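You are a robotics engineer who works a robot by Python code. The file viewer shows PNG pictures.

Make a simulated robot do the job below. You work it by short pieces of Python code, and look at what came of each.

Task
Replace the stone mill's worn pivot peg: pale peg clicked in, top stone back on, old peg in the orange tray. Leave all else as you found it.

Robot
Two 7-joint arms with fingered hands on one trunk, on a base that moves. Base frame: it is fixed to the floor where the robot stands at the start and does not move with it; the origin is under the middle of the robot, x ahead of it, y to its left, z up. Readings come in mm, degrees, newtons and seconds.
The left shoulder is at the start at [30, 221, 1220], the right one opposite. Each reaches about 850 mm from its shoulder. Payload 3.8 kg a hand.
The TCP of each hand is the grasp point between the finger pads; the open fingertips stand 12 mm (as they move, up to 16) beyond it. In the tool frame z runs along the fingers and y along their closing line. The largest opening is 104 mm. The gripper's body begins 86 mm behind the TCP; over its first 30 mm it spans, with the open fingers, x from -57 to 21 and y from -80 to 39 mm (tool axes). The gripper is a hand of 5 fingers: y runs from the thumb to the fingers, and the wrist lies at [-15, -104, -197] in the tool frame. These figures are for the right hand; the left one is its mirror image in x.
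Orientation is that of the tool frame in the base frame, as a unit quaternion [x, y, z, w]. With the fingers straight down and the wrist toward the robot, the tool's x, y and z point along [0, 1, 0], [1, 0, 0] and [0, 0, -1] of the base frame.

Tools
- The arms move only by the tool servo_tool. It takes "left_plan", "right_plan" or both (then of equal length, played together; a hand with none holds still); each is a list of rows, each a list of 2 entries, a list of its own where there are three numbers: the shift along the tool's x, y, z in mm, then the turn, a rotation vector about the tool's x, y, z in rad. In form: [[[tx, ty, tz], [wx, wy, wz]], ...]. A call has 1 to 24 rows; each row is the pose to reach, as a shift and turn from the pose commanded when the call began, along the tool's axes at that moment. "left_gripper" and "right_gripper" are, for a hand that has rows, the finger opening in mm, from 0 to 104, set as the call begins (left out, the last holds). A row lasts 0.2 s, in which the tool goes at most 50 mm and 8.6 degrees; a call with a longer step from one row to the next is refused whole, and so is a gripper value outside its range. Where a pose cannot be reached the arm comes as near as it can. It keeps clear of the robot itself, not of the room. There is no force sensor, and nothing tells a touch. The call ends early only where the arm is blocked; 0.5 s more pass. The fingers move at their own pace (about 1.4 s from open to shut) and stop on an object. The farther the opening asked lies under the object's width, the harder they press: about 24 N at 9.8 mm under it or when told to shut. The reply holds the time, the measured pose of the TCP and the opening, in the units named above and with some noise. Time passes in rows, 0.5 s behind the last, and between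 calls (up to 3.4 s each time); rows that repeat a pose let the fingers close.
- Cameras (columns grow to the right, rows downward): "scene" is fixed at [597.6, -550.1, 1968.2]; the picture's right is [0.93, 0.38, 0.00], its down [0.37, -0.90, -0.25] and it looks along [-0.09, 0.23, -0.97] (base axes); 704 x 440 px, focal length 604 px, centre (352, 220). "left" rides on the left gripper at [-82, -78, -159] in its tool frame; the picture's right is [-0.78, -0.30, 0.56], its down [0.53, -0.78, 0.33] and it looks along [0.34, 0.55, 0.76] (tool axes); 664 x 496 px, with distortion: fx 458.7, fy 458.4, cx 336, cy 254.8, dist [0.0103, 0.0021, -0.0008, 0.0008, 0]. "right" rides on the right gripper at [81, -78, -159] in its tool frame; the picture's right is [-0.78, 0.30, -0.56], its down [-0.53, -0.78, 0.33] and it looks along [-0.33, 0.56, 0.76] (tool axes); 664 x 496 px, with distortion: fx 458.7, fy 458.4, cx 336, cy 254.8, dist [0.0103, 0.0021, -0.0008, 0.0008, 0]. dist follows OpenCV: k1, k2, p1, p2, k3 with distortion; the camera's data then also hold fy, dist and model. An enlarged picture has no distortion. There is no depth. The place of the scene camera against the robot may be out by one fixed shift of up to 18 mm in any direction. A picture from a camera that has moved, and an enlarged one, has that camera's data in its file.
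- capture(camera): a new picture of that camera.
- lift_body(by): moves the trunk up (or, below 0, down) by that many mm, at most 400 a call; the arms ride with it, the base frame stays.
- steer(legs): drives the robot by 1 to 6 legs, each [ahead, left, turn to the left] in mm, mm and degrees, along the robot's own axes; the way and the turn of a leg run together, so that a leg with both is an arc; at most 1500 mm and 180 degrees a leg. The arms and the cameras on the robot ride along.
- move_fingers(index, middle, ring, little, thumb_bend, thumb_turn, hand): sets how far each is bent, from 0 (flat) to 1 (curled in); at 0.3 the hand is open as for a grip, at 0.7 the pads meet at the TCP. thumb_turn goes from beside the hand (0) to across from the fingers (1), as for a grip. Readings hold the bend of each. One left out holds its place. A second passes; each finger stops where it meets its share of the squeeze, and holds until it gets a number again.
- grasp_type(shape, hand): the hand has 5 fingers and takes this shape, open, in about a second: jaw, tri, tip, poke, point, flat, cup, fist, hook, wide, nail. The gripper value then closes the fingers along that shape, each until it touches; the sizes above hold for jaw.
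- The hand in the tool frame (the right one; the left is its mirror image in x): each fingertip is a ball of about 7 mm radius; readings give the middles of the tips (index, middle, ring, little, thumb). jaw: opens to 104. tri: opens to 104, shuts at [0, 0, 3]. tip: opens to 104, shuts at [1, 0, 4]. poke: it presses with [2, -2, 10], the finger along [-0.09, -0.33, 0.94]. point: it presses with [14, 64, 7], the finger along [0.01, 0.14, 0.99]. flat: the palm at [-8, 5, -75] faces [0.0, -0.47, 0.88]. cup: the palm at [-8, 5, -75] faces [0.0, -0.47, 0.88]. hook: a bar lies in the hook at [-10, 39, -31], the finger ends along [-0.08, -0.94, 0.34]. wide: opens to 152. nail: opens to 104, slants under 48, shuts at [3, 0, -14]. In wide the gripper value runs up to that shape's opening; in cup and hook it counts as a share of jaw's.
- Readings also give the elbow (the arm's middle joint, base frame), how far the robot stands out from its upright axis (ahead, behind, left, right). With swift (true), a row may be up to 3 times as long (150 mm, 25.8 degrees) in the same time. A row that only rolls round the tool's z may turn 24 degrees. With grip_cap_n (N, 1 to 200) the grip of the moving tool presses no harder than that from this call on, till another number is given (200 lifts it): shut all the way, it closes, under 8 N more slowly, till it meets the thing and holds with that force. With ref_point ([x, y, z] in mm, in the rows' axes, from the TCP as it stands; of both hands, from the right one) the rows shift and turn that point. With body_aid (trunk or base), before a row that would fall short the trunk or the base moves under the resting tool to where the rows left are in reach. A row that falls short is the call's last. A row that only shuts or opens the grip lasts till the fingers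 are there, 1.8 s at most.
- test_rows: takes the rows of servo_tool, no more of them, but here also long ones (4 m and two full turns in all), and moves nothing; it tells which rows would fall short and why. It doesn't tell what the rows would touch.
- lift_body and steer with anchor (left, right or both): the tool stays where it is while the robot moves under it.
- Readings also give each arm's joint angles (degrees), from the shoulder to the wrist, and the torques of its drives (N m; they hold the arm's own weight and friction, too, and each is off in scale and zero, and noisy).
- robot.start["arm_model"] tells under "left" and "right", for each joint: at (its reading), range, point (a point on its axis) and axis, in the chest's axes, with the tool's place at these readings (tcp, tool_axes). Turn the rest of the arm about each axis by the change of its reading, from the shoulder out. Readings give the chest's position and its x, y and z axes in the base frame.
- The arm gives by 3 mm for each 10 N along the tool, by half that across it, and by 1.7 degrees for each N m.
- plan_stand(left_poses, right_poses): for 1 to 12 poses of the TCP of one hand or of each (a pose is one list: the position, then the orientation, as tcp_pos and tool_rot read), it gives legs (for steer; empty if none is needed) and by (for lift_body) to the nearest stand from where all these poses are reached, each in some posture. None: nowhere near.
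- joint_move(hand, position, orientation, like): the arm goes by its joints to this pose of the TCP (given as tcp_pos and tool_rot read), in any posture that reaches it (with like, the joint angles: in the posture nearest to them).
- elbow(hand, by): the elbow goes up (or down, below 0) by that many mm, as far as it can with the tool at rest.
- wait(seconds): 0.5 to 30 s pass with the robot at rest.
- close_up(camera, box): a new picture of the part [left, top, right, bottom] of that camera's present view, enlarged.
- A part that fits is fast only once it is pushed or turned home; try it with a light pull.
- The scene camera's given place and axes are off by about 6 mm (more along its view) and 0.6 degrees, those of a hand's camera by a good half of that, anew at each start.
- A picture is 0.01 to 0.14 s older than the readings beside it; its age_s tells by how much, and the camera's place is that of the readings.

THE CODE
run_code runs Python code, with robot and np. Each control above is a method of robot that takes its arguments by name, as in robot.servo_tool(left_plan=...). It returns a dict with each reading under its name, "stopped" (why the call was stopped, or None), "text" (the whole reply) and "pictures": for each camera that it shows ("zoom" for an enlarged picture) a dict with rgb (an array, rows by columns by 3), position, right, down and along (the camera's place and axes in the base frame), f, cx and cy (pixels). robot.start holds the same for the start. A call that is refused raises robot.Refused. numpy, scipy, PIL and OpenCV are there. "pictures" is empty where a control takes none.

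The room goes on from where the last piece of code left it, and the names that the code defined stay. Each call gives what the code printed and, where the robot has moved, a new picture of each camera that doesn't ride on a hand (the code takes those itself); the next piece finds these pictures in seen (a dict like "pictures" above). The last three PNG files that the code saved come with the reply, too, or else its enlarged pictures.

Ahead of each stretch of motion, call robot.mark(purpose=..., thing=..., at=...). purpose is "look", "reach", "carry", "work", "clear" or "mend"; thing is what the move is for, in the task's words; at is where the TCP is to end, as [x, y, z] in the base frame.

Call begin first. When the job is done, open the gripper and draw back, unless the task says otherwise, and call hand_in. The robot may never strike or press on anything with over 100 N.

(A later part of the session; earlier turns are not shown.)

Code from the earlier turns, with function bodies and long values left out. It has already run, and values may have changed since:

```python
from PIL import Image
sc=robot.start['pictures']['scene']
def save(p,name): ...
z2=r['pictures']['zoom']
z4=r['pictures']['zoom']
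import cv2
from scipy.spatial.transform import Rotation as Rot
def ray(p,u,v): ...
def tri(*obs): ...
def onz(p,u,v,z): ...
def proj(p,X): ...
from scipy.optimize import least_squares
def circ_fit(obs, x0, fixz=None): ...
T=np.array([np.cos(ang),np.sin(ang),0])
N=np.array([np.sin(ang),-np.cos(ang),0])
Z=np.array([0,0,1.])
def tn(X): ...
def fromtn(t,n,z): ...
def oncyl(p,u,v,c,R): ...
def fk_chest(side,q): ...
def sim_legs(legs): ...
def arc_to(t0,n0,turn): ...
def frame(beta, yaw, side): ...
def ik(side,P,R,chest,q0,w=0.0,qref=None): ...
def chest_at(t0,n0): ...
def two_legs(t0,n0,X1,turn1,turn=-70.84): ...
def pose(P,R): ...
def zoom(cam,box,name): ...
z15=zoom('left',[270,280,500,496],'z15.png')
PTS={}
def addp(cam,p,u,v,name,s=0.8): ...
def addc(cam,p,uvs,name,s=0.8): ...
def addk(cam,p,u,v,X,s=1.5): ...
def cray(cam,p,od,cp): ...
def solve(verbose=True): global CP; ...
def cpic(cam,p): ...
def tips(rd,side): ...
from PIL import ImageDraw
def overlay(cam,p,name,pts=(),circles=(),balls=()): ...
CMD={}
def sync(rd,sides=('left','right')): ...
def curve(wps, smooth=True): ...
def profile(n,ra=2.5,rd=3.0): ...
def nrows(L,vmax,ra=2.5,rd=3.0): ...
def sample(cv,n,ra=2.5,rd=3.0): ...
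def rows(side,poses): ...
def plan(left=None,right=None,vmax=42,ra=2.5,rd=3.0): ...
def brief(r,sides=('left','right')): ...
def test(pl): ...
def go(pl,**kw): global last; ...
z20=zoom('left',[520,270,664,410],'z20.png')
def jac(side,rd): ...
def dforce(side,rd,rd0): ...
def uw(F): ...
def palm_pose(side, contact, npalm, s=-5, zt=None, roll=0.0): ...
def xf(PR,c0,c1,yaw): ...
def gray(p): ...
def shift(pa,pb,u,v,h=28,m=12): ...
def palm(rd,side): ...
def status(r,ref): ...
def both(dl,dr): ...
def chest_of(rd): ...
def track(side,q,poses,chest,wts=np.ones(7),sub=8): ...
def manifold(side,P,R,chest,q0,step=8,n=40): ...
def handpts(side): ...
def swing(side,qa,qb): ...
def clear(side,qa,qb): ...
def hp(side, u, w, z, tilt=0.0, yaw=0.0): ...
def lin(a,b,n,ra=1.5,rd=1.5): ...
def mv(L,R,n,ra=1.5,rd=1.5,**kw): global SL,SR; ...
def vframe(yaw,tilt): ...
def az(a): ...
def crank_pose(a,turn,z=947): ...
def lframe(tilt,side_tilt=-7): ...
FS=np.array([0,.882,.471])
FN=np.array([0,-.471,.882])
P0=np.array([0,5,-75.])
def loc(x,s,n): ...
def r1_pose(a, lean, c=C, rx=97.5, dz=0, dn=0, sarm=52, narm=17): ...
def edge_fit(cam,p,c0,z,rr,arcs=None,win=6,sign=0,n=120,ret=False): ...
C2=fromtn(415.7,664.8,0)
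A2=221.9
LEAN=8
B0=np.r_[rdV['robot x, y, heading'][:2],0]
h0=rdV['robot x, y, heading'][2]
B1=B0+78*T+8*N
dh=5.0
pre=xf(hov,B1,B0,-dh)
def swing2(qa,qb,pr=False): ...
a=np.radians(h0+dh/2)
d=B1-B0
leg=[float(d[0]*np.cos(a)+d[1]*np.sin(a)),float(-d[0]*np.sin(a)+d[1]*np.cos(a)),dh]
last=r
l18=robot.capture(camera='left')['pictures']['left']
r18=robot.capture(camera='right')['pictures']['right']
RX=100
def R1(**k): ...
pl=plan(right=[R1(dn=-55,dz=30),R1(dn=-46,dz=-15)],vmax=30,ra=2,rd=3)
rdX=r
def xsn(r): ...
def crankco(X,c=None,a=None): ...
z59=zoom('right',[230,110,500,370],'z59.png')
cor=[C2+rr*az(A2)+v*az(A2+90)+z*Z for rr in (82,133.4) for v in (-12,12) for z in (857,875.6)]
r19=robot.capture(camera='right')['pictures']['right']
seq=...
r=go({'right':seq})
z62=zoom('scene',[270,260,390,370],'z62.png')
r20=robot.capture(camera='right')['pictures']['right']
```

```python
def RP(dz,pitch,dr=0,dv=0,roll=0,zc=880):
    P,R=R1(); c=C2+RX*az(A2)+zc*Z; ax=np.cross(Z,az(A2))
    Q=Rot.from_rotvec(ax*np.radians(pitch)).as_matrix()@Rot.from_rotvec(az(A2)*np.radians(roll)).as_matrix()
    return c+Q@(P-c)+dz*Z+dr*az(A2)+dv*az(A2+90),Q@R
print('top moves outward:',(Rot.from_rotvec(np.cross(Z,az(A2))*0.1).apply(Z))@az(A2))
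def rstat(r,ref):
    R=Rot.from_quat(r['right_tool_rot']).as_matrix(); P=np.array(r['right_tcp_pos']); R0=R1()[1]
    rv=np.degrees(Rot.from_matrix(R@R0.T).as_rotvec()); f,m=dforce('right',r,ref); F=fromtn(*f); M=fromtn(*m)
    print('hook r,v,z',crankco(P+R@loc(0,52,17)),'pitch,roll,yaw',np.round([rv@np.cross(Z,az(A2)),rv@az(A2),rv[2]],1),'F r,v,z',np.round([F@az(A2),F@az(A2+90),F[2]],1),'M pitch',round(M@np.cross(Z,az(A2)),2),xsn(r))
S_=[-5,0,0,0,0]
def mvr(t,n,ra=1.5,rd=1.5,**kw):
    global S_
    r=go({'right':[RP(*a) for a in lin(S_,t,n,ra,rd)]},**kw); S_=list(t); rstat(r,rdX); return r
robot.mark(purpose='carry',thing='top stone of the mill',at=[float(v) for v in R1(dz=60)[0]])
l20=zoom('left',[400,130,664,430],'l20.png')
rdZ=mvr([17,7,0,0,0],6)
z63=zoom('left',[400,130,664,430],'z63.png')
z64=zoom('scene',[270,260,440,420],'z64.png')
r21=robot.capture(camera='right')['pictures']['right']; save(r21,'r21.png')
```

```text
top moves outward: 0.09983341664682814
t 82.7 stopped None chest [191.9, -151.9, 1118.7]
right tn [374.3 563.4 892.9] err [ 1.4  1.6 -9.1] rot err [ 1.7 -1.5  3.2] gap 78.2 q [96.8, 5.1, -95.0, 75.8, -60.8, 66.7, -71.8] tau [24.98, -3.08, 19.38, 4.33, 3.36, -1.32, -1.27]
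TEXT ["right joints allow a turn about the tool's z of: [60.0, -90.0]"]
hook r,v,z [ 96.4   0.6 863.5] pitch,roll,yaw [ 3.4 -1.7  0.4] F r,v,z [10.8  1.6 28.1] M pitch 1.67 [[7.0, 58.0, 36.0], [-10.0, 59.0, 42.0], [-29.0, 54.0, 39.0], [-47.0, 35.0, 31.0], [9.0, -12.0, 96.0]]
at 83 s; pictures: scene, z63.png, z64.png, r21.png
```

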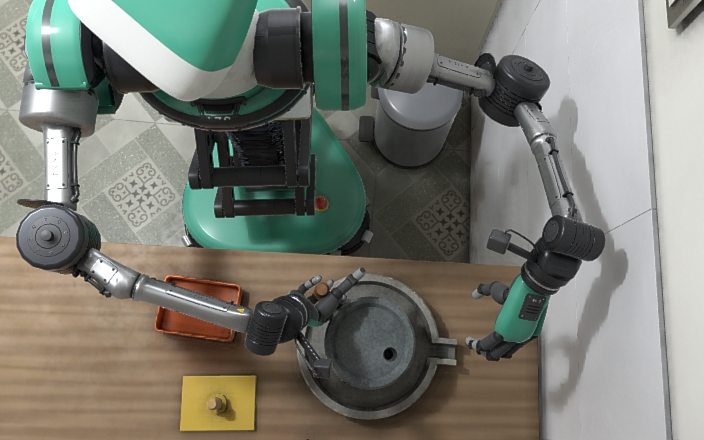

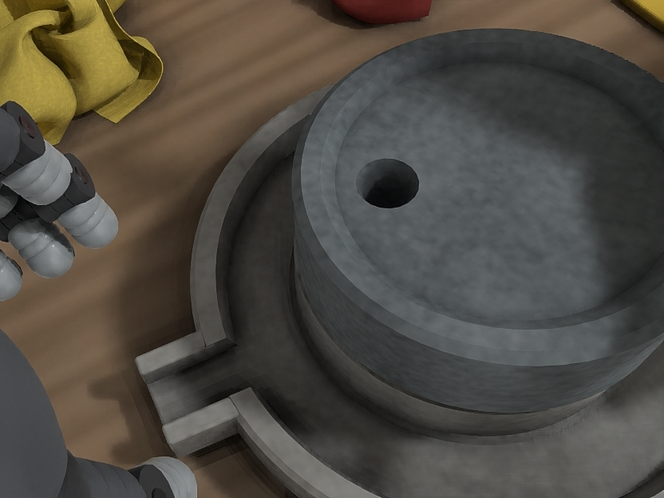

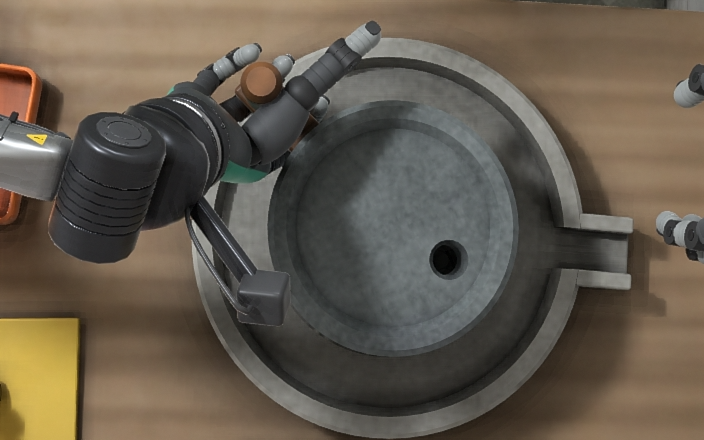

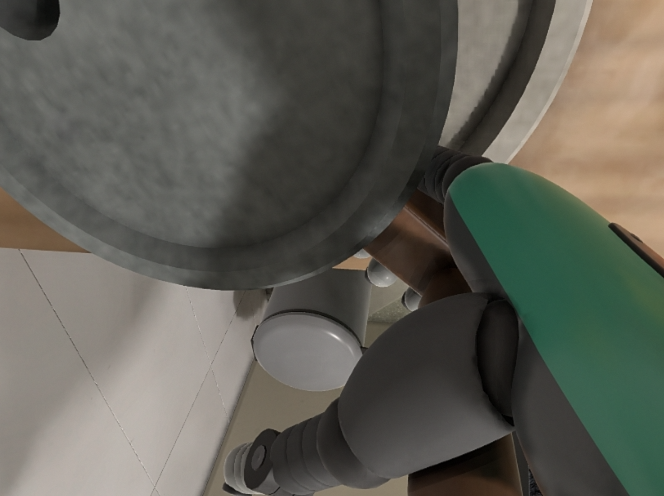

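```python
def stone_fit(pics,x0,circ=((62.0,55.6),(76.0,61.6),(79.6,56.6)),wins=(9,5,3),draw=None,fix_tilt=False):
    # x = bottom centre (t,n,z) and lean of the axis toward t, n (deg); pics: (cam,pic,arcs)
    x=np.array(x0,float); prep=[(cpic(c,p),cv2.GaussianBlur(p['rgb'].astype(np.float32),(0,0),1.2),arcs) for c,p,arcs in pics]
    def geom(x):
        n=Z+np.tan(np.radians(x[3]))*T+np.tan(np.radians(x[4]))*N; n/=np.linalg.norm(n); e1=T-n*(T@n); e1/=np.linalg.norm(e1); e2=np.cross(e1,n)
        return fromtn(*x[:3]),n,e1,e2
    for win in wins:
        c,n,e1,e2=geom(x); O=[];D=[];RR=[];HH=[];Wt=[]
        for q,g,arcs in prep:
            for rr,h in circ:
                for a in np.arange(0,360,3):
                    if arcs and not any((a-lo)%360<=(hi-lo) for lo,hi in arcs): continue
                    e=e1*np.cos(np.radians(a))+e2*np.sin(np.radians(a)); tg=np.cross(n,e); X=c+h*n+rr*e
                    if (X-q['position'])@q['along']<20: continue
                    if rr>79 and (q['position']-X)@(e*0.81+n*0.58)<0: continue
                    u0=proj(q,X); t2=proj(q,X+tg)-u0; sc=np.linalg.norm(t2); d=np.array([-t2[1],t2[0]])/sc
                    w=win*0.3*q['f']/((X-q['position'])@q['along']); ss=np.arange(-w,w+0.01,0.25); uv=(u0+ss[:,None]*d).astype(np.float32)
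                    if uv.min()<2 or uv[:,0].max()>g.shape[1]-3 or uv[:,1].max()>g.shape[0]-3: continue
                    v=cv2.remap(g,uv[None,:,0]-0.5,uv[None,:,1]-0.5,cv2.INTER_LINEAR)[0]; en=np.linalg.norm(np.gradient(v,axis=0),axis=1); k=np.argmax(en)
                    if k in (0,len(ss)-1) or en[k]<0.25: continue
                    o,dd=ray(q,*uv[k]); O.append(o);D.append(dd);RR.append(rr);HH.append(h)
        O,D,RR,HH=map(np.array,(O,D,RR,HH))
        def res(x):
            c,n,_,_=geom(x); s=(HH-(O-c)@n)/(D@n); Q=O+D*s[:,None]-c-HH[:,None]*n; m=np.linalg.norm(Q,axis=1); dr=(Q*D).sum(1)/m; dz=D@n
            return np.r_[(m-RR)*np.abs(dz)/np.hypot(dz,dr),(x-x0)*np.array([.02,.02,.02,50 if fix_tilt else .03,50 if fix_tilt else .03])]
        s=least_squares(res,x,loss='cauchy',f_scale=0.35); x=s.x
    c,n,e1,e2=geom(x)
    if draw:
        for (cam,p,_),nm in zip(pics,draw):
            overlay(cam,p,nm); im=Image.open(nm); d=ImageDraw.Draw(im); q=cpic(cam,p)
            for rr,h in tuple(circ)+((79.6,1.5),):
                for a in np.radians(np.arange(0,360,4)):
                    X=c+h*n+rr*(e1*np.cos(a)+e2*np.sin(a))
                    if (X-q['position'])@q['along']>20: u,v=proj(q,X); d.ellipse([u-1,v-1,u+1,v+1],fill='lime')
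            im.save(nm)
    return x,len(O),round(float(np.median(np.abs(s.fun))),2)
x0=[415.7,664.8,832,0,0]
print('before',stone_fit([('left',l20,None),('scene',z62,[(290,500)]),('right',r20,[(240,400)])],x0))
print('now',stone_fit([('left',z63,None),('scene',z64,[(270,480)]),('right',r21,[(240,400)])],x0,draw=['o1.png','o2.png','o3.png']))
```

```text
before (array([415.6, 663.9, 830.8,  -0.3,  -0.9]), 363, 0.22)
now (array([415.2, 665.9, 833.4,   0.4,   0.2]), 464, 0.23)
at 83 s; pictures: o1.png, o2.png, o3.png
```

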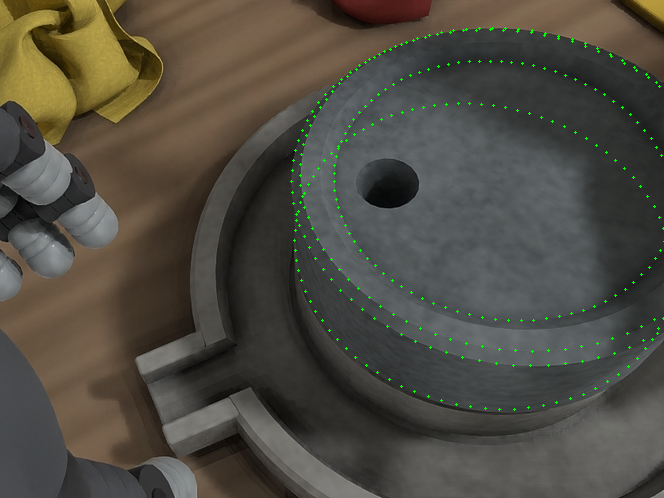

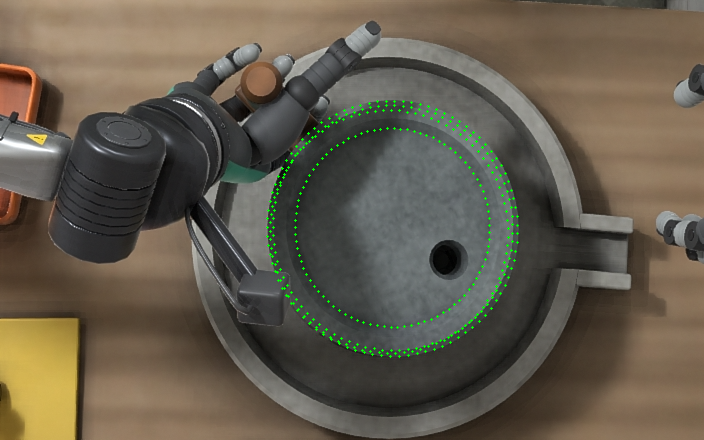

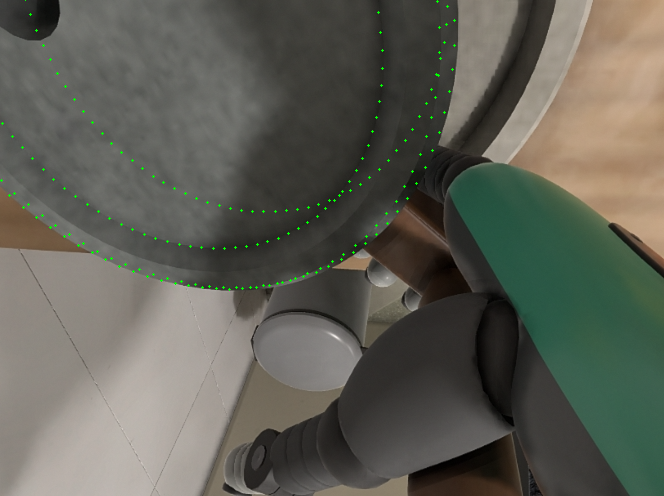

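```python
def look_stone(x0,tag):
    a=zoom('left',[400,110,664,410],'o1.png'); b=zoom('scene',[270,260,440,420],'o2.png'); c=robot.capture(camera='right')['pictures']['right']
    res=stone_fit([('left',a,None),('scene',b,[(270,480)]),('right',c,[(240,400)])],x0,wins=(22,12,6,3),draw=['o1.png','o2.png','o3.png']); print(tag,res); return res[0]
rdAA=mvr([30,14.5,-2,0,1],6)
xs=look_stone([415.6,665,838,0,0],'stone')
```

```text
t 84.4 stopped None chest [191.6, -152.4, 1117.9]
right tn [376.4 561.8 901.6] err [  2.2  -1.  -12.5] rot err [ 3.2 -1.7  5.2] gap 77.1 q [96.9, 8.3, -94.5, 81.4, -63.5, 61.3, -71.4] tau [29.45, -1.64, 23.36, 4.76, 2.22, -3.33, -1.92]
TEXT ["right joints allow a turn about the tool's z of: [70.0, -80.0]"]
hook r,v,z [ 93.5   3.5 872. ] pitch,roll,yaw [ 9.  -2.3  0.1] F r,v,z [16.8  0.  35.8] M pitch 3.91 [[4.0, 59.0, 36.0], [-10.0, 59.0, 42.0], [-30.0, 53.0, 40.0], [-47.0, 35.0, 31.0], [16.0, -10.0, 93.0]]
stone (array([414.9, 668. , 843.5,  -1.5,  -2.1]), 398, 0.24)
at 84 s; pictures: scene, o1.png, o2.png, o3.png
```

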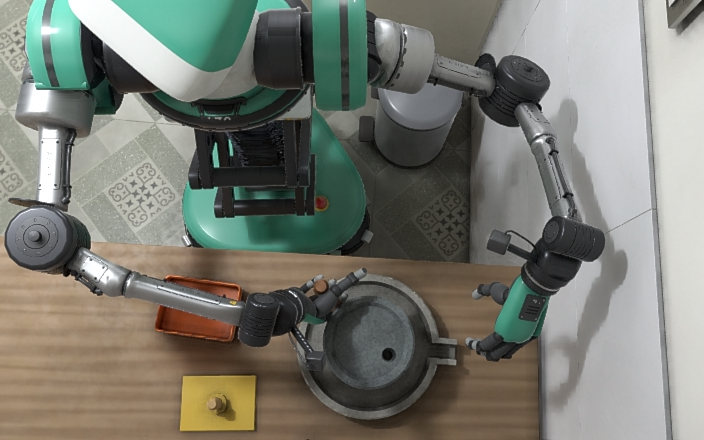

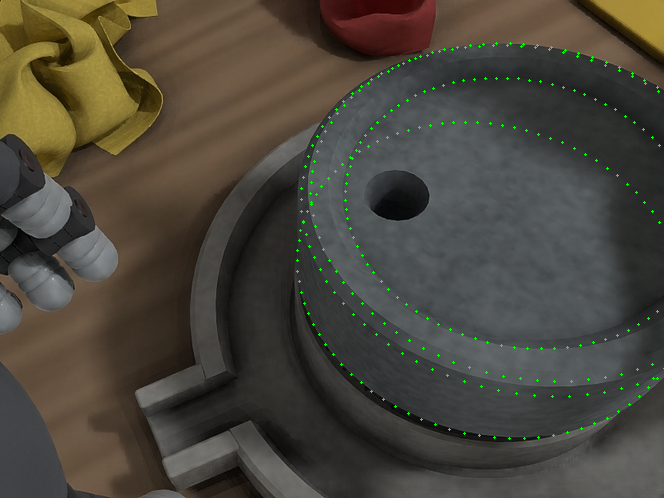

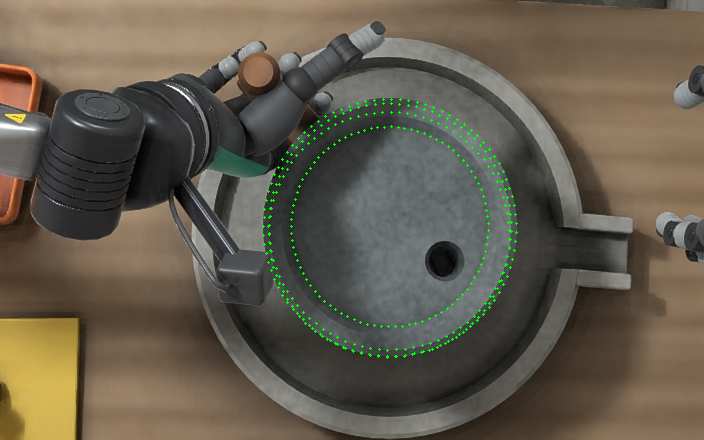

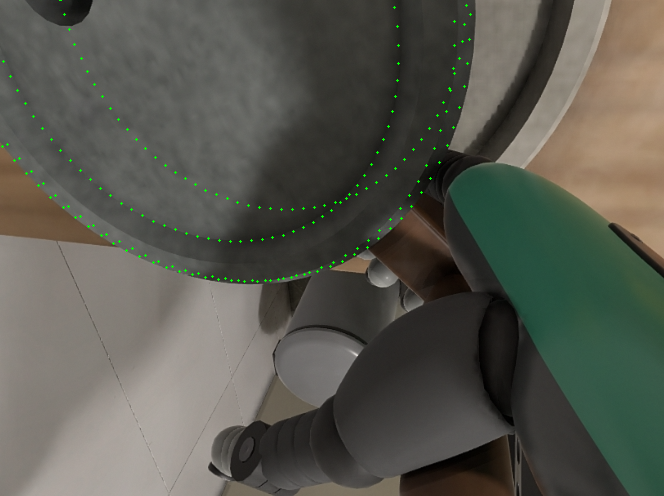

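```python
seq=[[33,13.3,-2.3,0.8,1],[40,12.4,-2.7,1.6,1]]+[[z,12.3,-2.7,1.6,1] for z in (49,59,69,78,84,86)]
r=go({'right':[RP(*a) for a in seq]}); S_=seq[-1]; rstat(r,rdX); rdAB=r
def look_stone(x0,tag,lbox=(400,60,664,400)):
    a=zoom('left',lbox,'o1.png'); b=zoom('scene',[270,260,440,420],'o2.png'); c=robot.capture(camera='right')['pictures']['right']
    res=stone_fit([('left',a,None),('scene',b,[(270,480)]),('right',c,[(240,400)])],x0,wins=(22,12,6,3),draw=['o1.png','o2.png','o3.png']); print(tag,res); return res[0]
xs=look_stone([415.4,666.3,895,0,0],'stone')
print('table edge',[tn(onz(cpic('scene',sc),u,v,759)) for u,v in ((0,237),(100,242.5),(300,253.5))],[tn(onz(cpic('right',r18),u,219.5,759)) for u in (50,250)])
```

```text
t 87.5 stopped None chest [191.1, -151.2, 1119.1]
right tn [377.6 561.2 970.4] err [ 1.8 -1.   0.3] rot err [ 0.2 -0.8  1. ] gap 78.0 q [104.1, 8.7, -90.8, 84.0, -62.9, 65.2, -66.4] tau [28.86, 1.34, 22.67, -1.3, 0.43, -5.09, -1.71]
TEXT ["right joints allow a turn about the tool's z of: [70.0, -90.0]"]
hook r,v,z [ 91.9   3.3 943.6] pitch,roll,yaw [11.1  0.8  0.3] F r,v,z [ 0.5 -2.3 29.2] M pitch 3.16 [[3.0, 61.0, 36.0], [-11.0, 59.0, 42.0], [-30.0, 53.0, 41.0], [-47.0, 35.0, 31.0], [14.0, -12.0, 95.0]]
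stone (array([412.2, 662.6, 897.1,   4.6,   1.1]), 330, 0.35)
table edge [array([-345.3,  493.2,  759. ]), array([-139.9,  492.6,  759. ]), array([268.9, 491.3, 759. ])] [array([662.3, 493.6, 759. ]), array([447.9, 493.9, 759. ])]
at 88 s; pictures: scene, o1.png, o2.png, o3.png
```

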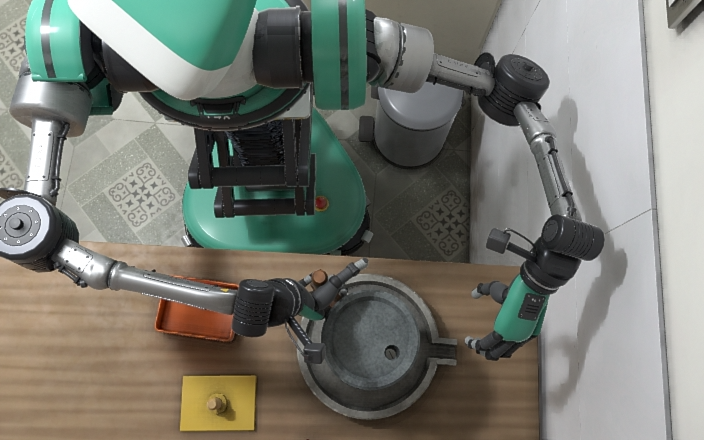

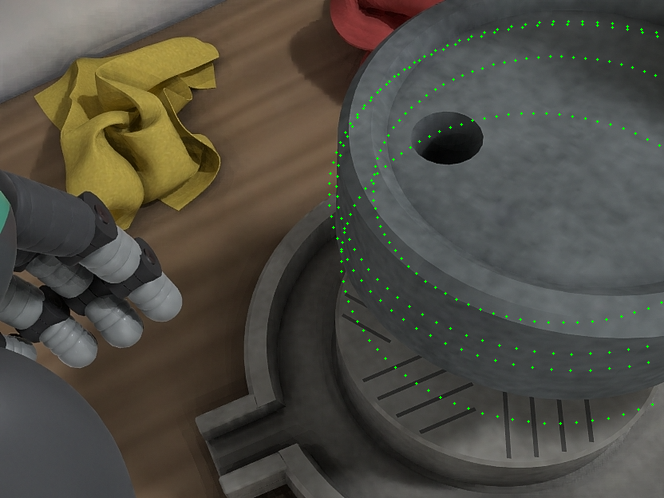

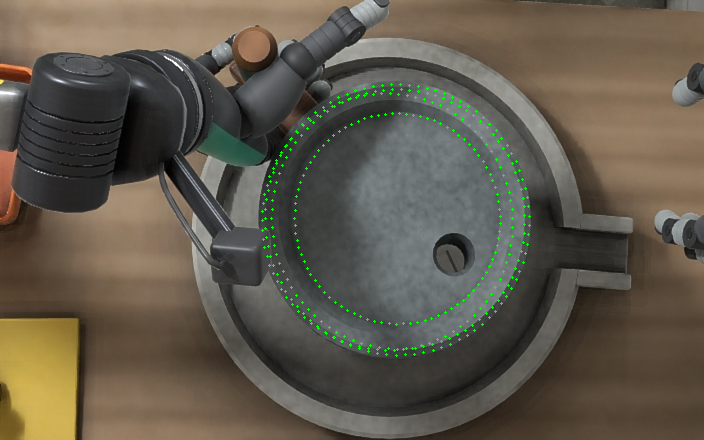

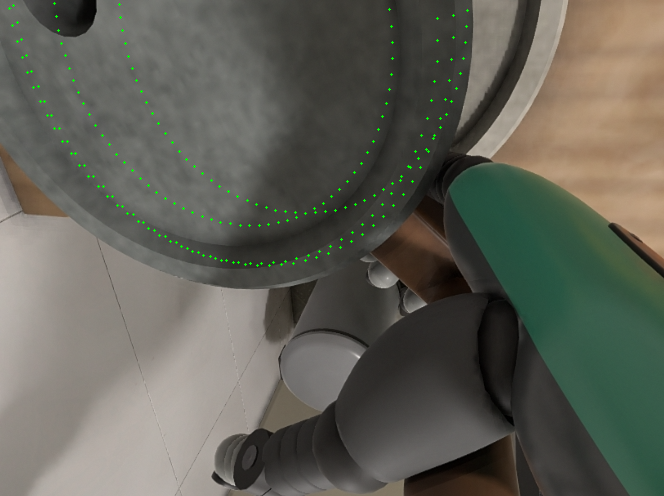

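```python
Rm=Rot.from_quat(rdAA['right_tool_rot']).as_matrix(); Pm=np.array(rdAA['right_tcp_pos'])
def axis_of(x): 
    n=Z+np.tan(np.radians(x[3]))*T+np.tan(np.radians(x[4]))*N; return n/np.linalg.norm(n)
xa=[414.9,668,843.5,-1.5,-2.1]; SIH=(Rm.T@(fromtn(*xa[:3])-Pm),Rm.T@axis_of(xa))
def predict(rd):
    R=Rot.from_quat(rd['right_tool_rot']).as_matrix(); c=tn(np.array(rd['right_tcp_pos'])+R@SIH[0]); n=tn(R@SIH[1]); return np.r_[c,np.degrees(np.arctan2(n[:2],n[2]))]
xp=predict(rdAB); print('predicted',xp)
xs=look_stone(xp,'stone',lbox=(400,40,664,380))
```

```text
predicted [415.6 670.9 918.9  -1.   -5.8]
stone (array([413.2, 665.8, 918.6,  -1. ,  -2.6]), 363, 0.22)
at 88 s; pictures: o1.png, o2.png, o3.png
```

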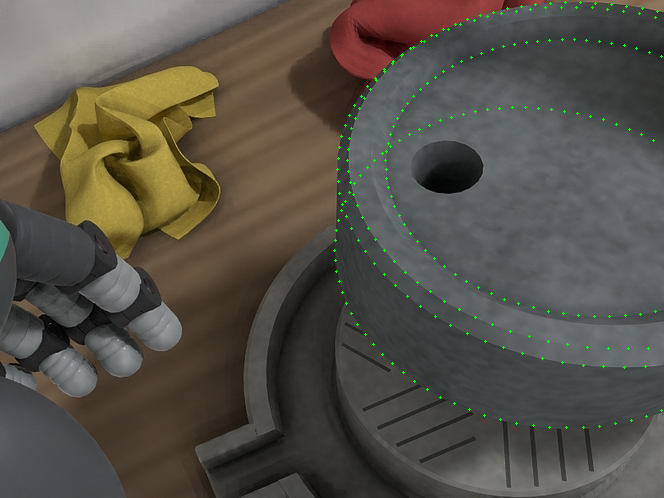

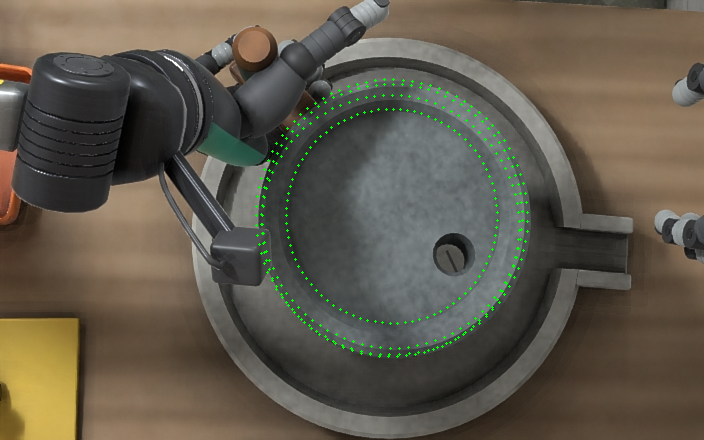

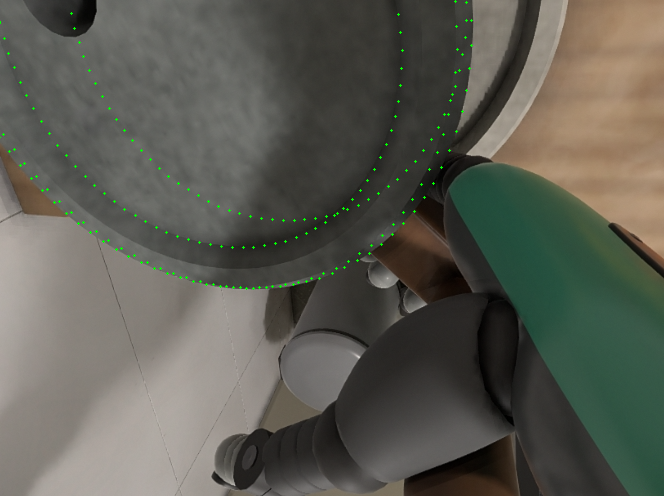

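```python
def set_sih(rd,x):
    global SIH
    R=Rot.from_quat(rd['right_tool_rot']).as_matrix(); SIH=(R.T@(fromtn(*x[:3])-rd['right_tcp_pos']),R.T@axis_of(x))
set_sih(rdAB,xs)
def level(PR,x):
    n=axis_of(x); Q=Rot.from_rotvec(np.cross(n,Z)).as_matrix(); c=fromtn(*x[:3]); return c+Q@(PR[0]-c),Q@PR[1]
HL=level(CMD['right'],xs); cL=fromtn(*xs[:3])
def at(t,n,z,a): return xf(HL,cL,fromtn(t,n,z),-(a-A2))
PARK=(-150,578); AP=256
wps=[at(300,655,912,227),at(60,620,895,242),at(-110,585,868,253),at(*PARK,812,AP)]
pl=plan(right=wps,vmax=32,ra=4,rd=3); test(pl)
for P,R in pl['right']: print(tn(P+R@SIH[0]),end=' ')
Q=track('right',rdAB['right_joint angles'],pl['right']+[at(*PARK,759,AP)],chest_of(rdAB)); print([np.round(q).tolist() for q in Q[3::5]+Q[-1:]])
test({'right':[pl['right'][k] for k in (5,10,15,-1)]+[at(*PARK,759,AP),xf(RP(-5,0),C2,fromtn(*PARK,-73),-(AP-A2))]})
```

```text
21 rows: every row is in reach
right fingertips at the last pose, as now bent (base frame): [[19.0, -510.0, 837.0], [17.0, -495.0, 835.0], [4.0, -481.0, 839.0], [-16.0, -469.0, 852.0], [58.0, -482.0, 917.0]]
[407.1 667.5 920.3] [394.4 666.6 919.7] [373.1 665.  918.5] [343.4 662.3 916.7] [309.5 658.5 914.6] [275.1 654.5 913.3] [240.5 650.4 911.8] [205.9 645.7 909.8] [171.4 640.7 907.3] [136.9 635.2 904.4] [102.5 629.4 901.3] [ 68.2 623.3 897.9] [ 33.9 616.9 894.6] [ -0.1 609.9 891.2] [-33.9 602.6 887.3] [-67.7 595.3 882. ] [-101.5  588.1  873.8] [-129.3  582.8  855.7] [-143.5  580.3  833. ] [-150.5  579.1  818.7] [-152.7  578.8  813.8] [[105.0, 22.0, -92.0, 99.0, -64.0, 63.0, -62.0], [105.0, 57.0, -93.0, 126.0, -65.0, 62.0, -59.0], [104.0, 96.0, -95.0, 141.0, -63.0, 68.0, -73.0], [100.0, 122.0, -103.0, 137.0, -65.0, 70.0, -96.0], [97.0, 117.0, -115.0, 131.0, -71.0, 59.0, -102.0]]
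6 rows: every row is in reach
right fingertips at the last pose, as now bent (base frame): [[11.0, -503.0, 774.0], [8.0, -488.0, 775.0], [-4.0, -474.0, 782.0], [-22.0, -465.0, 798.0], [57.0, -486.0, 853.0]]
at 88 s; pictures: scene
```

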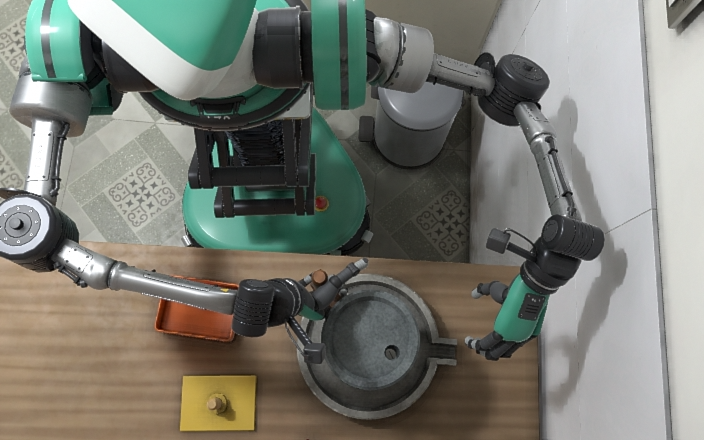

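```python
PARK=(-180,578); AP=256
wps=[at(290,668,908,226),at(60,660,882,238),at(-130,612,858,251),at(*PARK,804,AP)]
pl=plan(right=wps,vmax=32,ra=4,rd=3); test(pl)
Q=track('right',rdAB['right_joint angles'],pl['right']+[at(*PARK,759,AP)],chest_of(rdAB)); print(np.max(Q,0),np.min(Q,0))
robot.mark(purpose='carry',thing='top stone of the mill',at=[float(v) for v in at(*PARK,759,AP)[0]])
r=go(pl); rdAC=r; print(xsn(r),predict(r))
r22=robot.capture(camera='right')['pictures']['right']
xs2=stone_fit([('right',r22,[(270,430)])],predict(r),wins=(12,6,3),draw=['o3.png']); print(xs2)
z65=zoom('scene',[340,315,400,370],'z65.png')
l22=robot.capture(camera='left')['pictures']['left']; save(l22,'l22.png')
```

```text
22 rows: every row is in reach
right fingertips at the last pose, as now bent (base frame): [[-9.0, -520.0, 829.0], [-12.0, -505.0, 827.0], [-24.0, -491.0, 831.0], [-44.0, -479.0, 844.0], [30.0, -492.0, 909.0]]
[104.2 122.3 -91.  131.9 -60.8  74.1 -64.6] [  94.5   10.5 -112.1   86.4  -66.7   61.3 -107.9]
t 92.7 stopped None chest [184.0, -145.6, 1136.1]
right tn [-154.1  475.1  862.6] err [-0.6  1.2  1.8] rot err [3.2 0.5 0.2] gap 86.5 q [100.2, 119.7, -111.8, 126.6, -63.8, 68.7, -105.7] tau [10.33, 0.31, 15.95, 6.25, 3.57, -2.58, -1.89]
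TEXT ["right joints allow a turn about the tool's z of: [350.0, -60.0]"]
[[2.0, 61.0, 36.0], [-11.0, 61.0, 41.0], [-28.0, 54.0, 40.0], [-47.0, 35.0, 31.0], [5.0, -19.0, 97.0]] [-180.2  579.2  804.6   -3.2   -0.4]
(array([-187.6,  578.5,  807.2,   -5. ,    2.4]), 85, 0.14)
at 93 s; pictures: scene, o3.png, z65.png, l22.png
```

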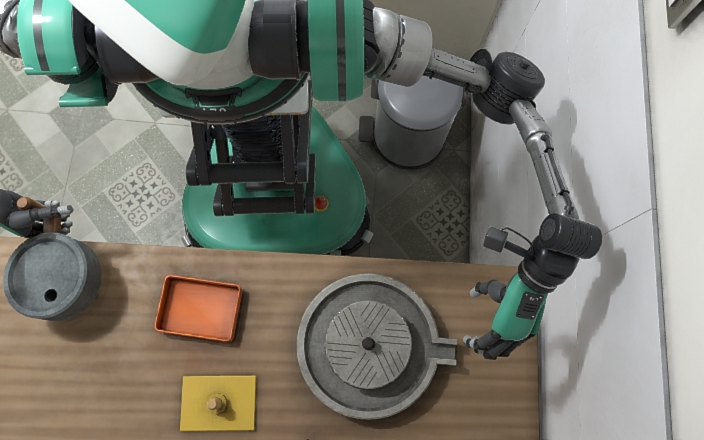

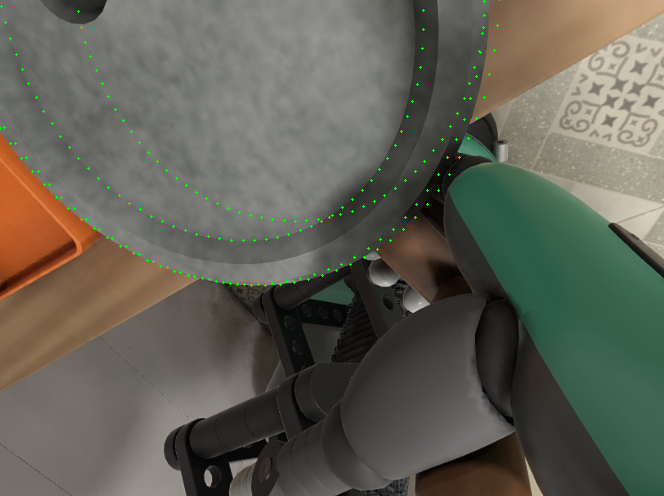

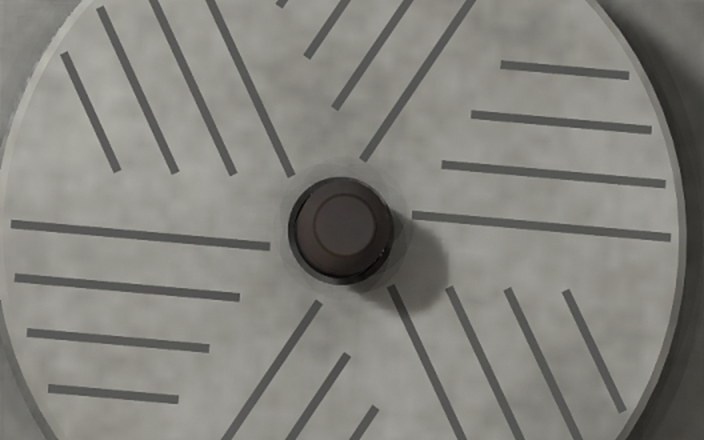

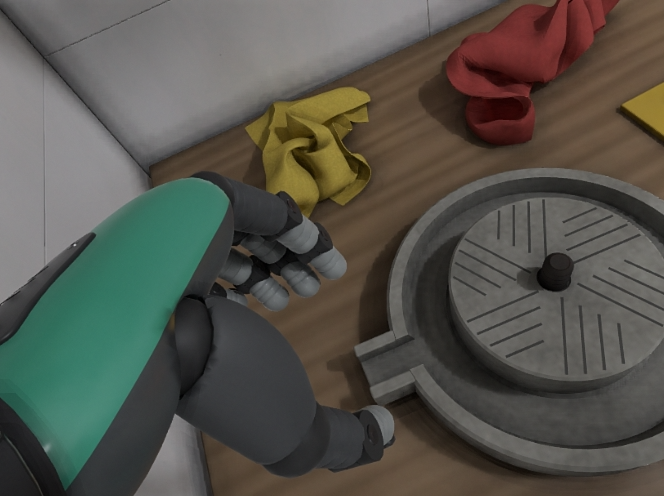

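```python
z66=zoom('scene',[0,180,150,330],'z66.png')
xs2=stone_fit([('scene',z66,[(300,600)]),('right',r22,[(280,430)])],[-185,579,806,-4,1],wins=(16,10,6,3),draw=['o2.png','o3.png']); print(xs2)
z67=zoom('scene',[0,185,80,250],'z67.png')
```

```text
(array([-183.7,  577.9,  804.1,   -3.7,   -0. ]), 306, 0.21)
at 93 s; pictures: o2.png, o3.png, z67.png
```

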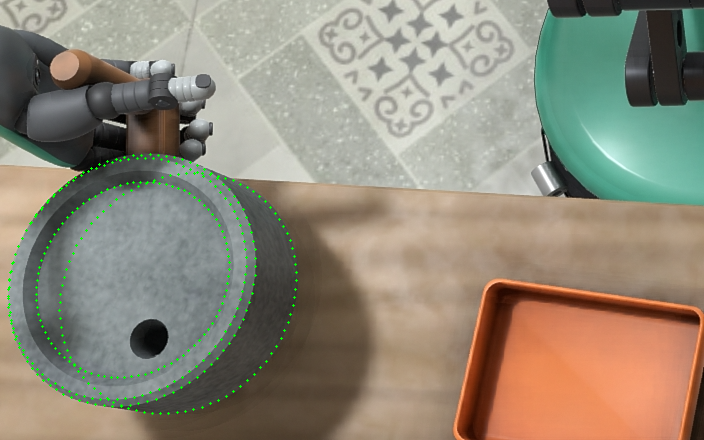

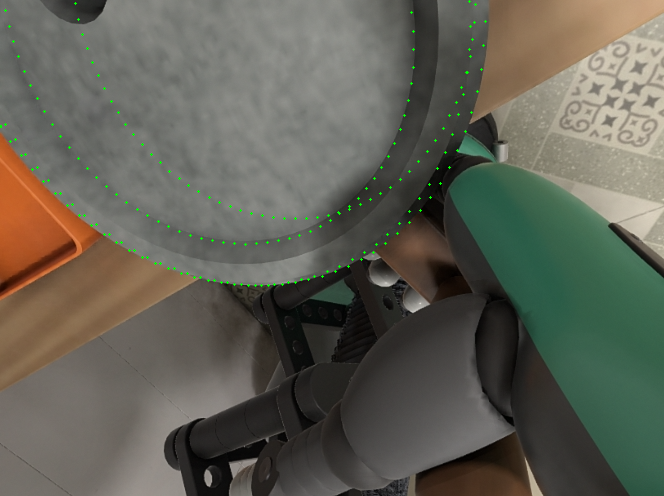

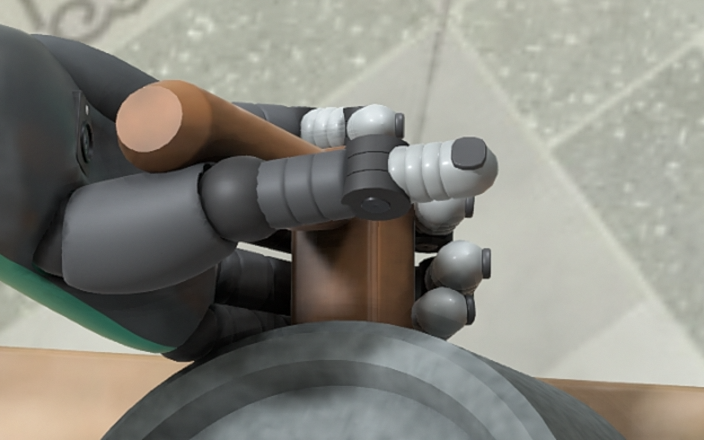

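```python
xs2=xs2[0]; set_sih(rdAC,xs2)
HL2=level(CMD['right'],xs2); c2=fromtn(*xs2[:3])
wps=[(HL2[0]-22*Z,HL2[1]),(HL2[0]-(xs2[2]-757)*Z,HL2[1])]
pl=plan(right=wps,vmax=10,ra=1.5,rd=4); r=go(pl); rdAD=r; print(xsn(r),predict(r),dforce('right',r,rdAC))
def look_park(r,x0=None):
    a=zoom('scene',[0,180,150,330],'o2.png'); c=robot.capture(camera='right')['pictures']['right']
    res=stone_fit([('scene',a,[(300,600)]),('right',c,[(280,430)])],predict(r) if x0 is None else x0,wins=(16,10,6,3),draw=['o2.png','o3.png']); print(res); return res[0]
xs3=look_park(r)
```

```text
t 94.6 stopped None chest [184.2, -146.8, 1134.5]
right tn [-150.6  475.3  815.7] err [-0.7  1.4  4. ] rot err [ 0.6  0.3 -0.5] gap 82.7 q [96.0, 115.9, -115.4, 127.4, -72.6, 59.4, -103.0] tau [9.76, 0.31, 13.59, 6.16, 1.8, -3.02, -1.53]
TEXT ["right joints allow a turn about the tool's z of: [360.0, -50.0]"]
[[2.0, 59.0, 36.0], [-11.0, 59.0, 42.0], [-28.0, 53.0, 39.0], [-47.0, 35.0, 31.0], [6.0, -16.0, 96.0]] [-186.1  579.2  762.7    2.3   -1.2] (array([ 6.1, -1.8, -8.5]), [-0.69, -1.97, -0.96])
(array([-181.8,  579.5,  762.9,    1.9,   -1.8]), 286, 0.22)
at 95 s; pictures: scene, o2.png, o3.png
```

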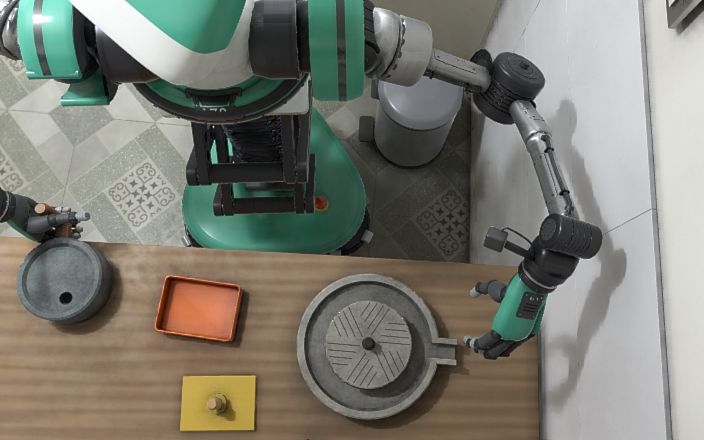

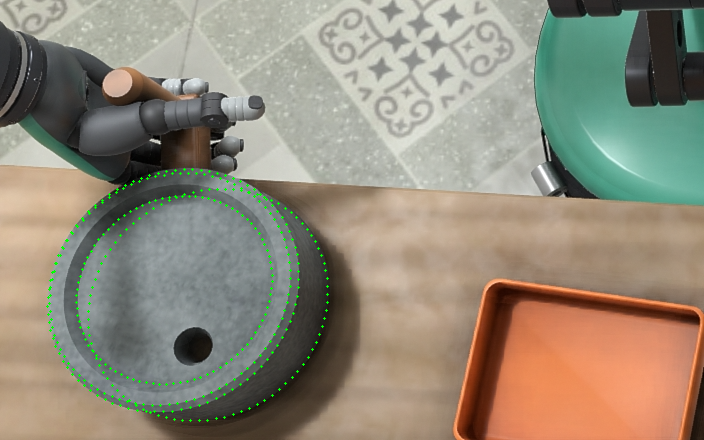

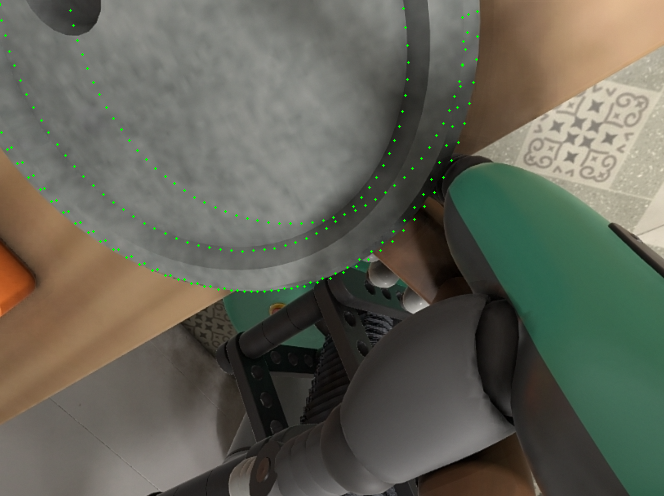

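```python
zz=zoom('scene',[0,180,150,330],'o1.png'); n_=axis_of(xs3); cb=fromtn(*xs3[:3]); o,d=ray(cpic('scene',zz),118,82); s_=(130.6-(o-cb)@n_)/(d@n_); hv=tn(o+d*s_-cb-130.6*n_)
A3=np.degrees(np.arctan2(hv[1],hv[0]))%360; print('crank azimuth',A3,np.hypot(*hv[:2]))
C3=fromtn(xs3[0],xs3[1],0)
R_=Rot.from_quat(r['right_tool_rot']).as_matrix(); rv=np.degrees(Rot.from_matrix(R_@r1_pose(A3,LEAN)[1].T).as_rotvec())
print('hook now',crankco(np.array(r['right_tcp_pos'])+R_@loc(0,52,17),C3,A3),'pitch,roll,yaw',rv@np.cross(Z,az(A3)),rv@az(A3),rv[2])
def RQ(c,a,zb,dz,pitch,dr=0,dv=0,roll=0,yaw=0,zc=25):
    P,R=r1_pose(a,LEAN,c=c,rx=RX,dz=zb-832); cc=c*[1,1,0]+RX*az(a)+(zb+zc)*Z
    Q=Rot.from_rotvec(Z*np.radians(yaw)).as_matrix()@Rot.from_rotvec(np.cross(Z,az(a))*np.radians(pitch)).as_matrix()@Rot.from_rotvec(az(a)*np.radians(roll)).as_matrix()
    return cc+Q@(P-cc)+dz*Z+dr*az(a)+dv*az(a+90),Q@R
tgt=RQ(C3,A3,759,-6,0.5,dr=-1,dv=0.5,yaw=rv[2]*0.5); print(tn(tgt[0]-CMD['right'][0]),np.degrees(Rot.from_matrix(tgt[1]@CMD['right'][1].T).as_rotvec()))
pl=plan(right=[tgt],vmax=12,ra=1.5,rd=2); r=go(pl); rdAE=r; print(xsn(r),dforce('right',r,rdAC))
xs4=look_park(r,[xs3[0],xs3[1],759,0,0])
```

```text
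crank azimuth 257.5866341183024 119.2395972504925
hook now [ 89.3   3.7 790.3] pitch,roll,yaw 9.456956327030621 2.5232139367171156 1.6187835161095023
[-6.  -2.4 -5.6] [ 8.8  1.7 -0.8]
t 96.7 stopped None chest [184.4, -143.3, 1139.0]
right tn [-152.9  474.1  813.9] err [3.  2.6 7.9] rot err [-1.7  1.1 -3.7] gap 86.4 q [95.1, 112.3, -115.2, 124.2, -71.1, 62.2, -100.2] tau [4.89, 1.9, 9.01, 1.87, 0.82, -0.71, -0.62]
TEXT ["right joints allow a turn about the tool's z of: [310.0, -60.0]"]
[[6.0, 57.0, 36.0], [-11.0, 58.0, 42.0], [-28.0, 53.0, 39.0], [-47.0, 35.0, 31.0], [-2.0, -23.0, 98.0]] (array([ -3.4,  -2.9, -19. ]), [1.56, -0.58, -0.5])
(array([-183.2,  578.6,  761.1,    1. ,   -0.4]), 285, 0.22)
at 97 s; pictures: scene, o1.png, o2.png, o3.png
```

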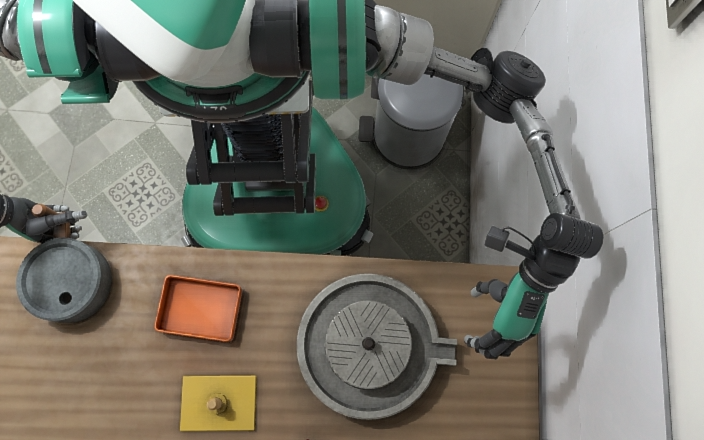

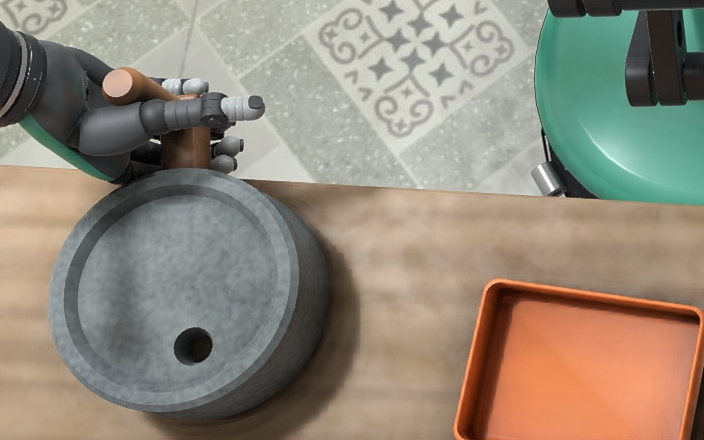

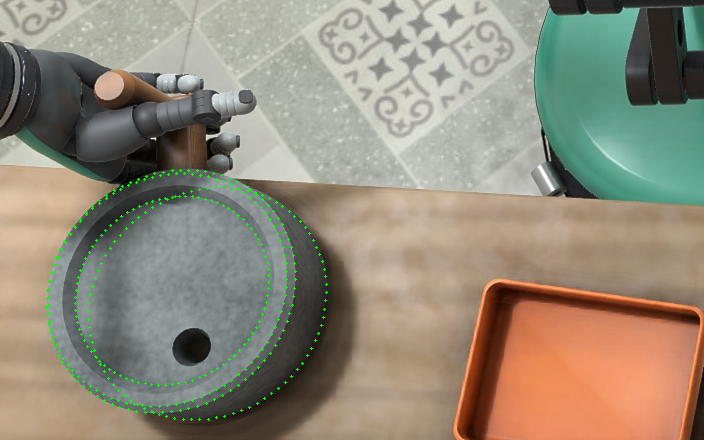

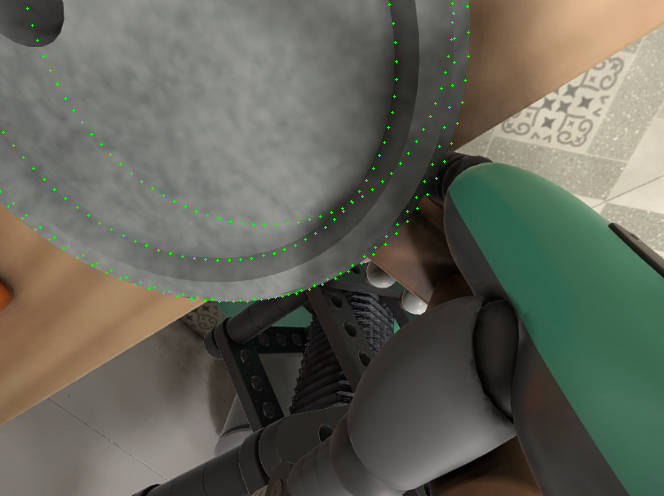

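```python
z68=zoom('left',[500,225,610,310],'z68.png')
z69=zoom('scene',[352,328,386,358],'z69.png')
z70=zoom('scene',[198,388,238,420],'z70.png')
```

```text
at 97 s; pictures: z68.png, z69.png, z70.png
```

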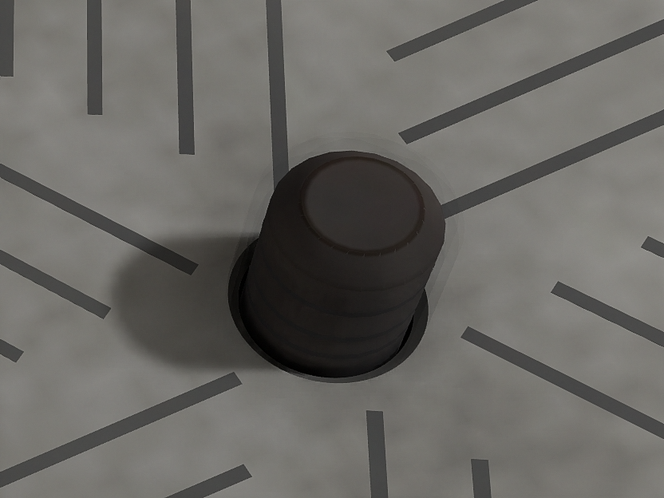

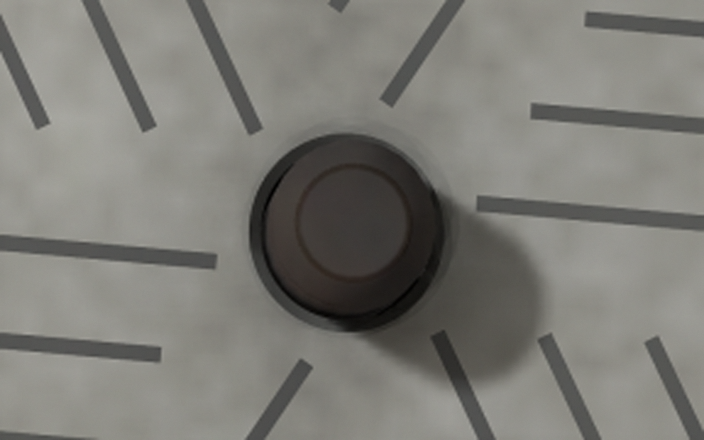

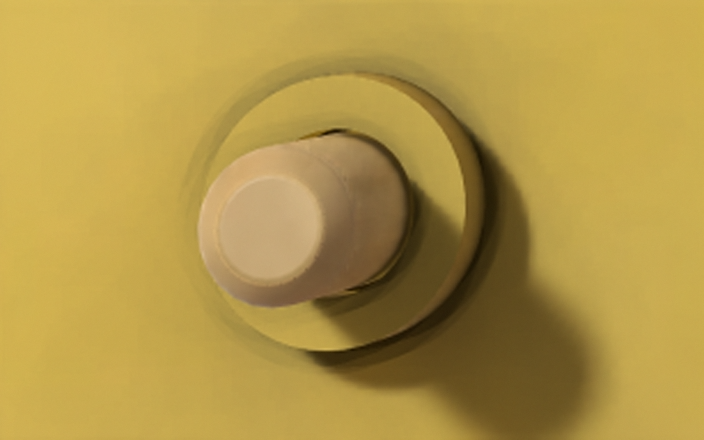

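```python
def ctri(*obs): return tri(*[(cpic(c,p),u,v) for c,p,u,v in obs])
X,e=ctri(('left',z68,363,205),('scene',z69,353,222)); OT=X; print('old top',tn(X),e)
X,e=ctri(('left',z68,328,304),('scene',z69,346,232)); SM=X; print('socket mouth',tn(X),e)
for nm,(ua,va,ub,vb) in dict(a=(196,270,387,103),b=(238,377,477,204)).items(): pass
def width(cam,p,px,X): q=cpic(cam,p); return px*((X-q['position'])@q['along'])/q['f']
print('old dia',width('scene',z69,178,OT),width('left',z68,176,OT),'top flat',width('scene',z69,116,OT),'mouth',width('scene',z69,197,SM))
NP=PTS['peg']; print('new top',tn(NP),tn(onz(cpic('scene',z70),270,229,NP[2])),'dia',width('scene',z70,163,NP),'flat',width('scene',z70,107,NP))
X,e=ctri(('scene',z70,333,212),('left',z20,440,393),('right',z4,352,356)); print('holder top',tn(X),e)
X,e=ctri(('scene',z70,270,229),('left',z20,552,340),('right',z4,516,362)); print('new top',tn(X),e)
print('tray',[tn(onz(cpic('scene',z2),u,v,787)) for u,v in [(234,37),(419,62),(394,200),(204,172)]], ctri(('scene',z2,207,170),('left',z15,503,319)))
print(last['left_joint angles'],tn(np.array(last['left_tcp_pos'])),tn(CMD['left'][0]))
```

```text
old top [414.9 665.6 857.2] [0.6, 0.6]
socket mouth [414.9 665.6 830.1] [0.7, 0.7]
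old dia 21.877675159012473 22.225188302614935 top flat 14.257361339581163 mouth 24.796422915147954
new top [137.6 790.2 821.3] [137.5 790.4 821.3] dia 21.515786209236264 flat 14.123859658823806
holder top [137.6 791.3 781. ] [1.1, 1.4, 0.4]
new top [137.6 790.4 821.4] [0.1, 0.3, 0.3]
tray [array([ 13.4, 555.1, 787. ]), array([163.9, 566.5, 787. ]), array([155.5, 675.7, 787. ]), array([  4. , 662.9, 787. ])] (array([ 221.8, -622.5,  787. ]), [0.4, 0.4])
[16.5, 65.5, 19.3, 100.1, 89.4, -82.8, 5.1] [576.5 620.7 995.5] [574.8 620.7 996.8]
at 97 s; pictures: none, as the robot has not moved
```

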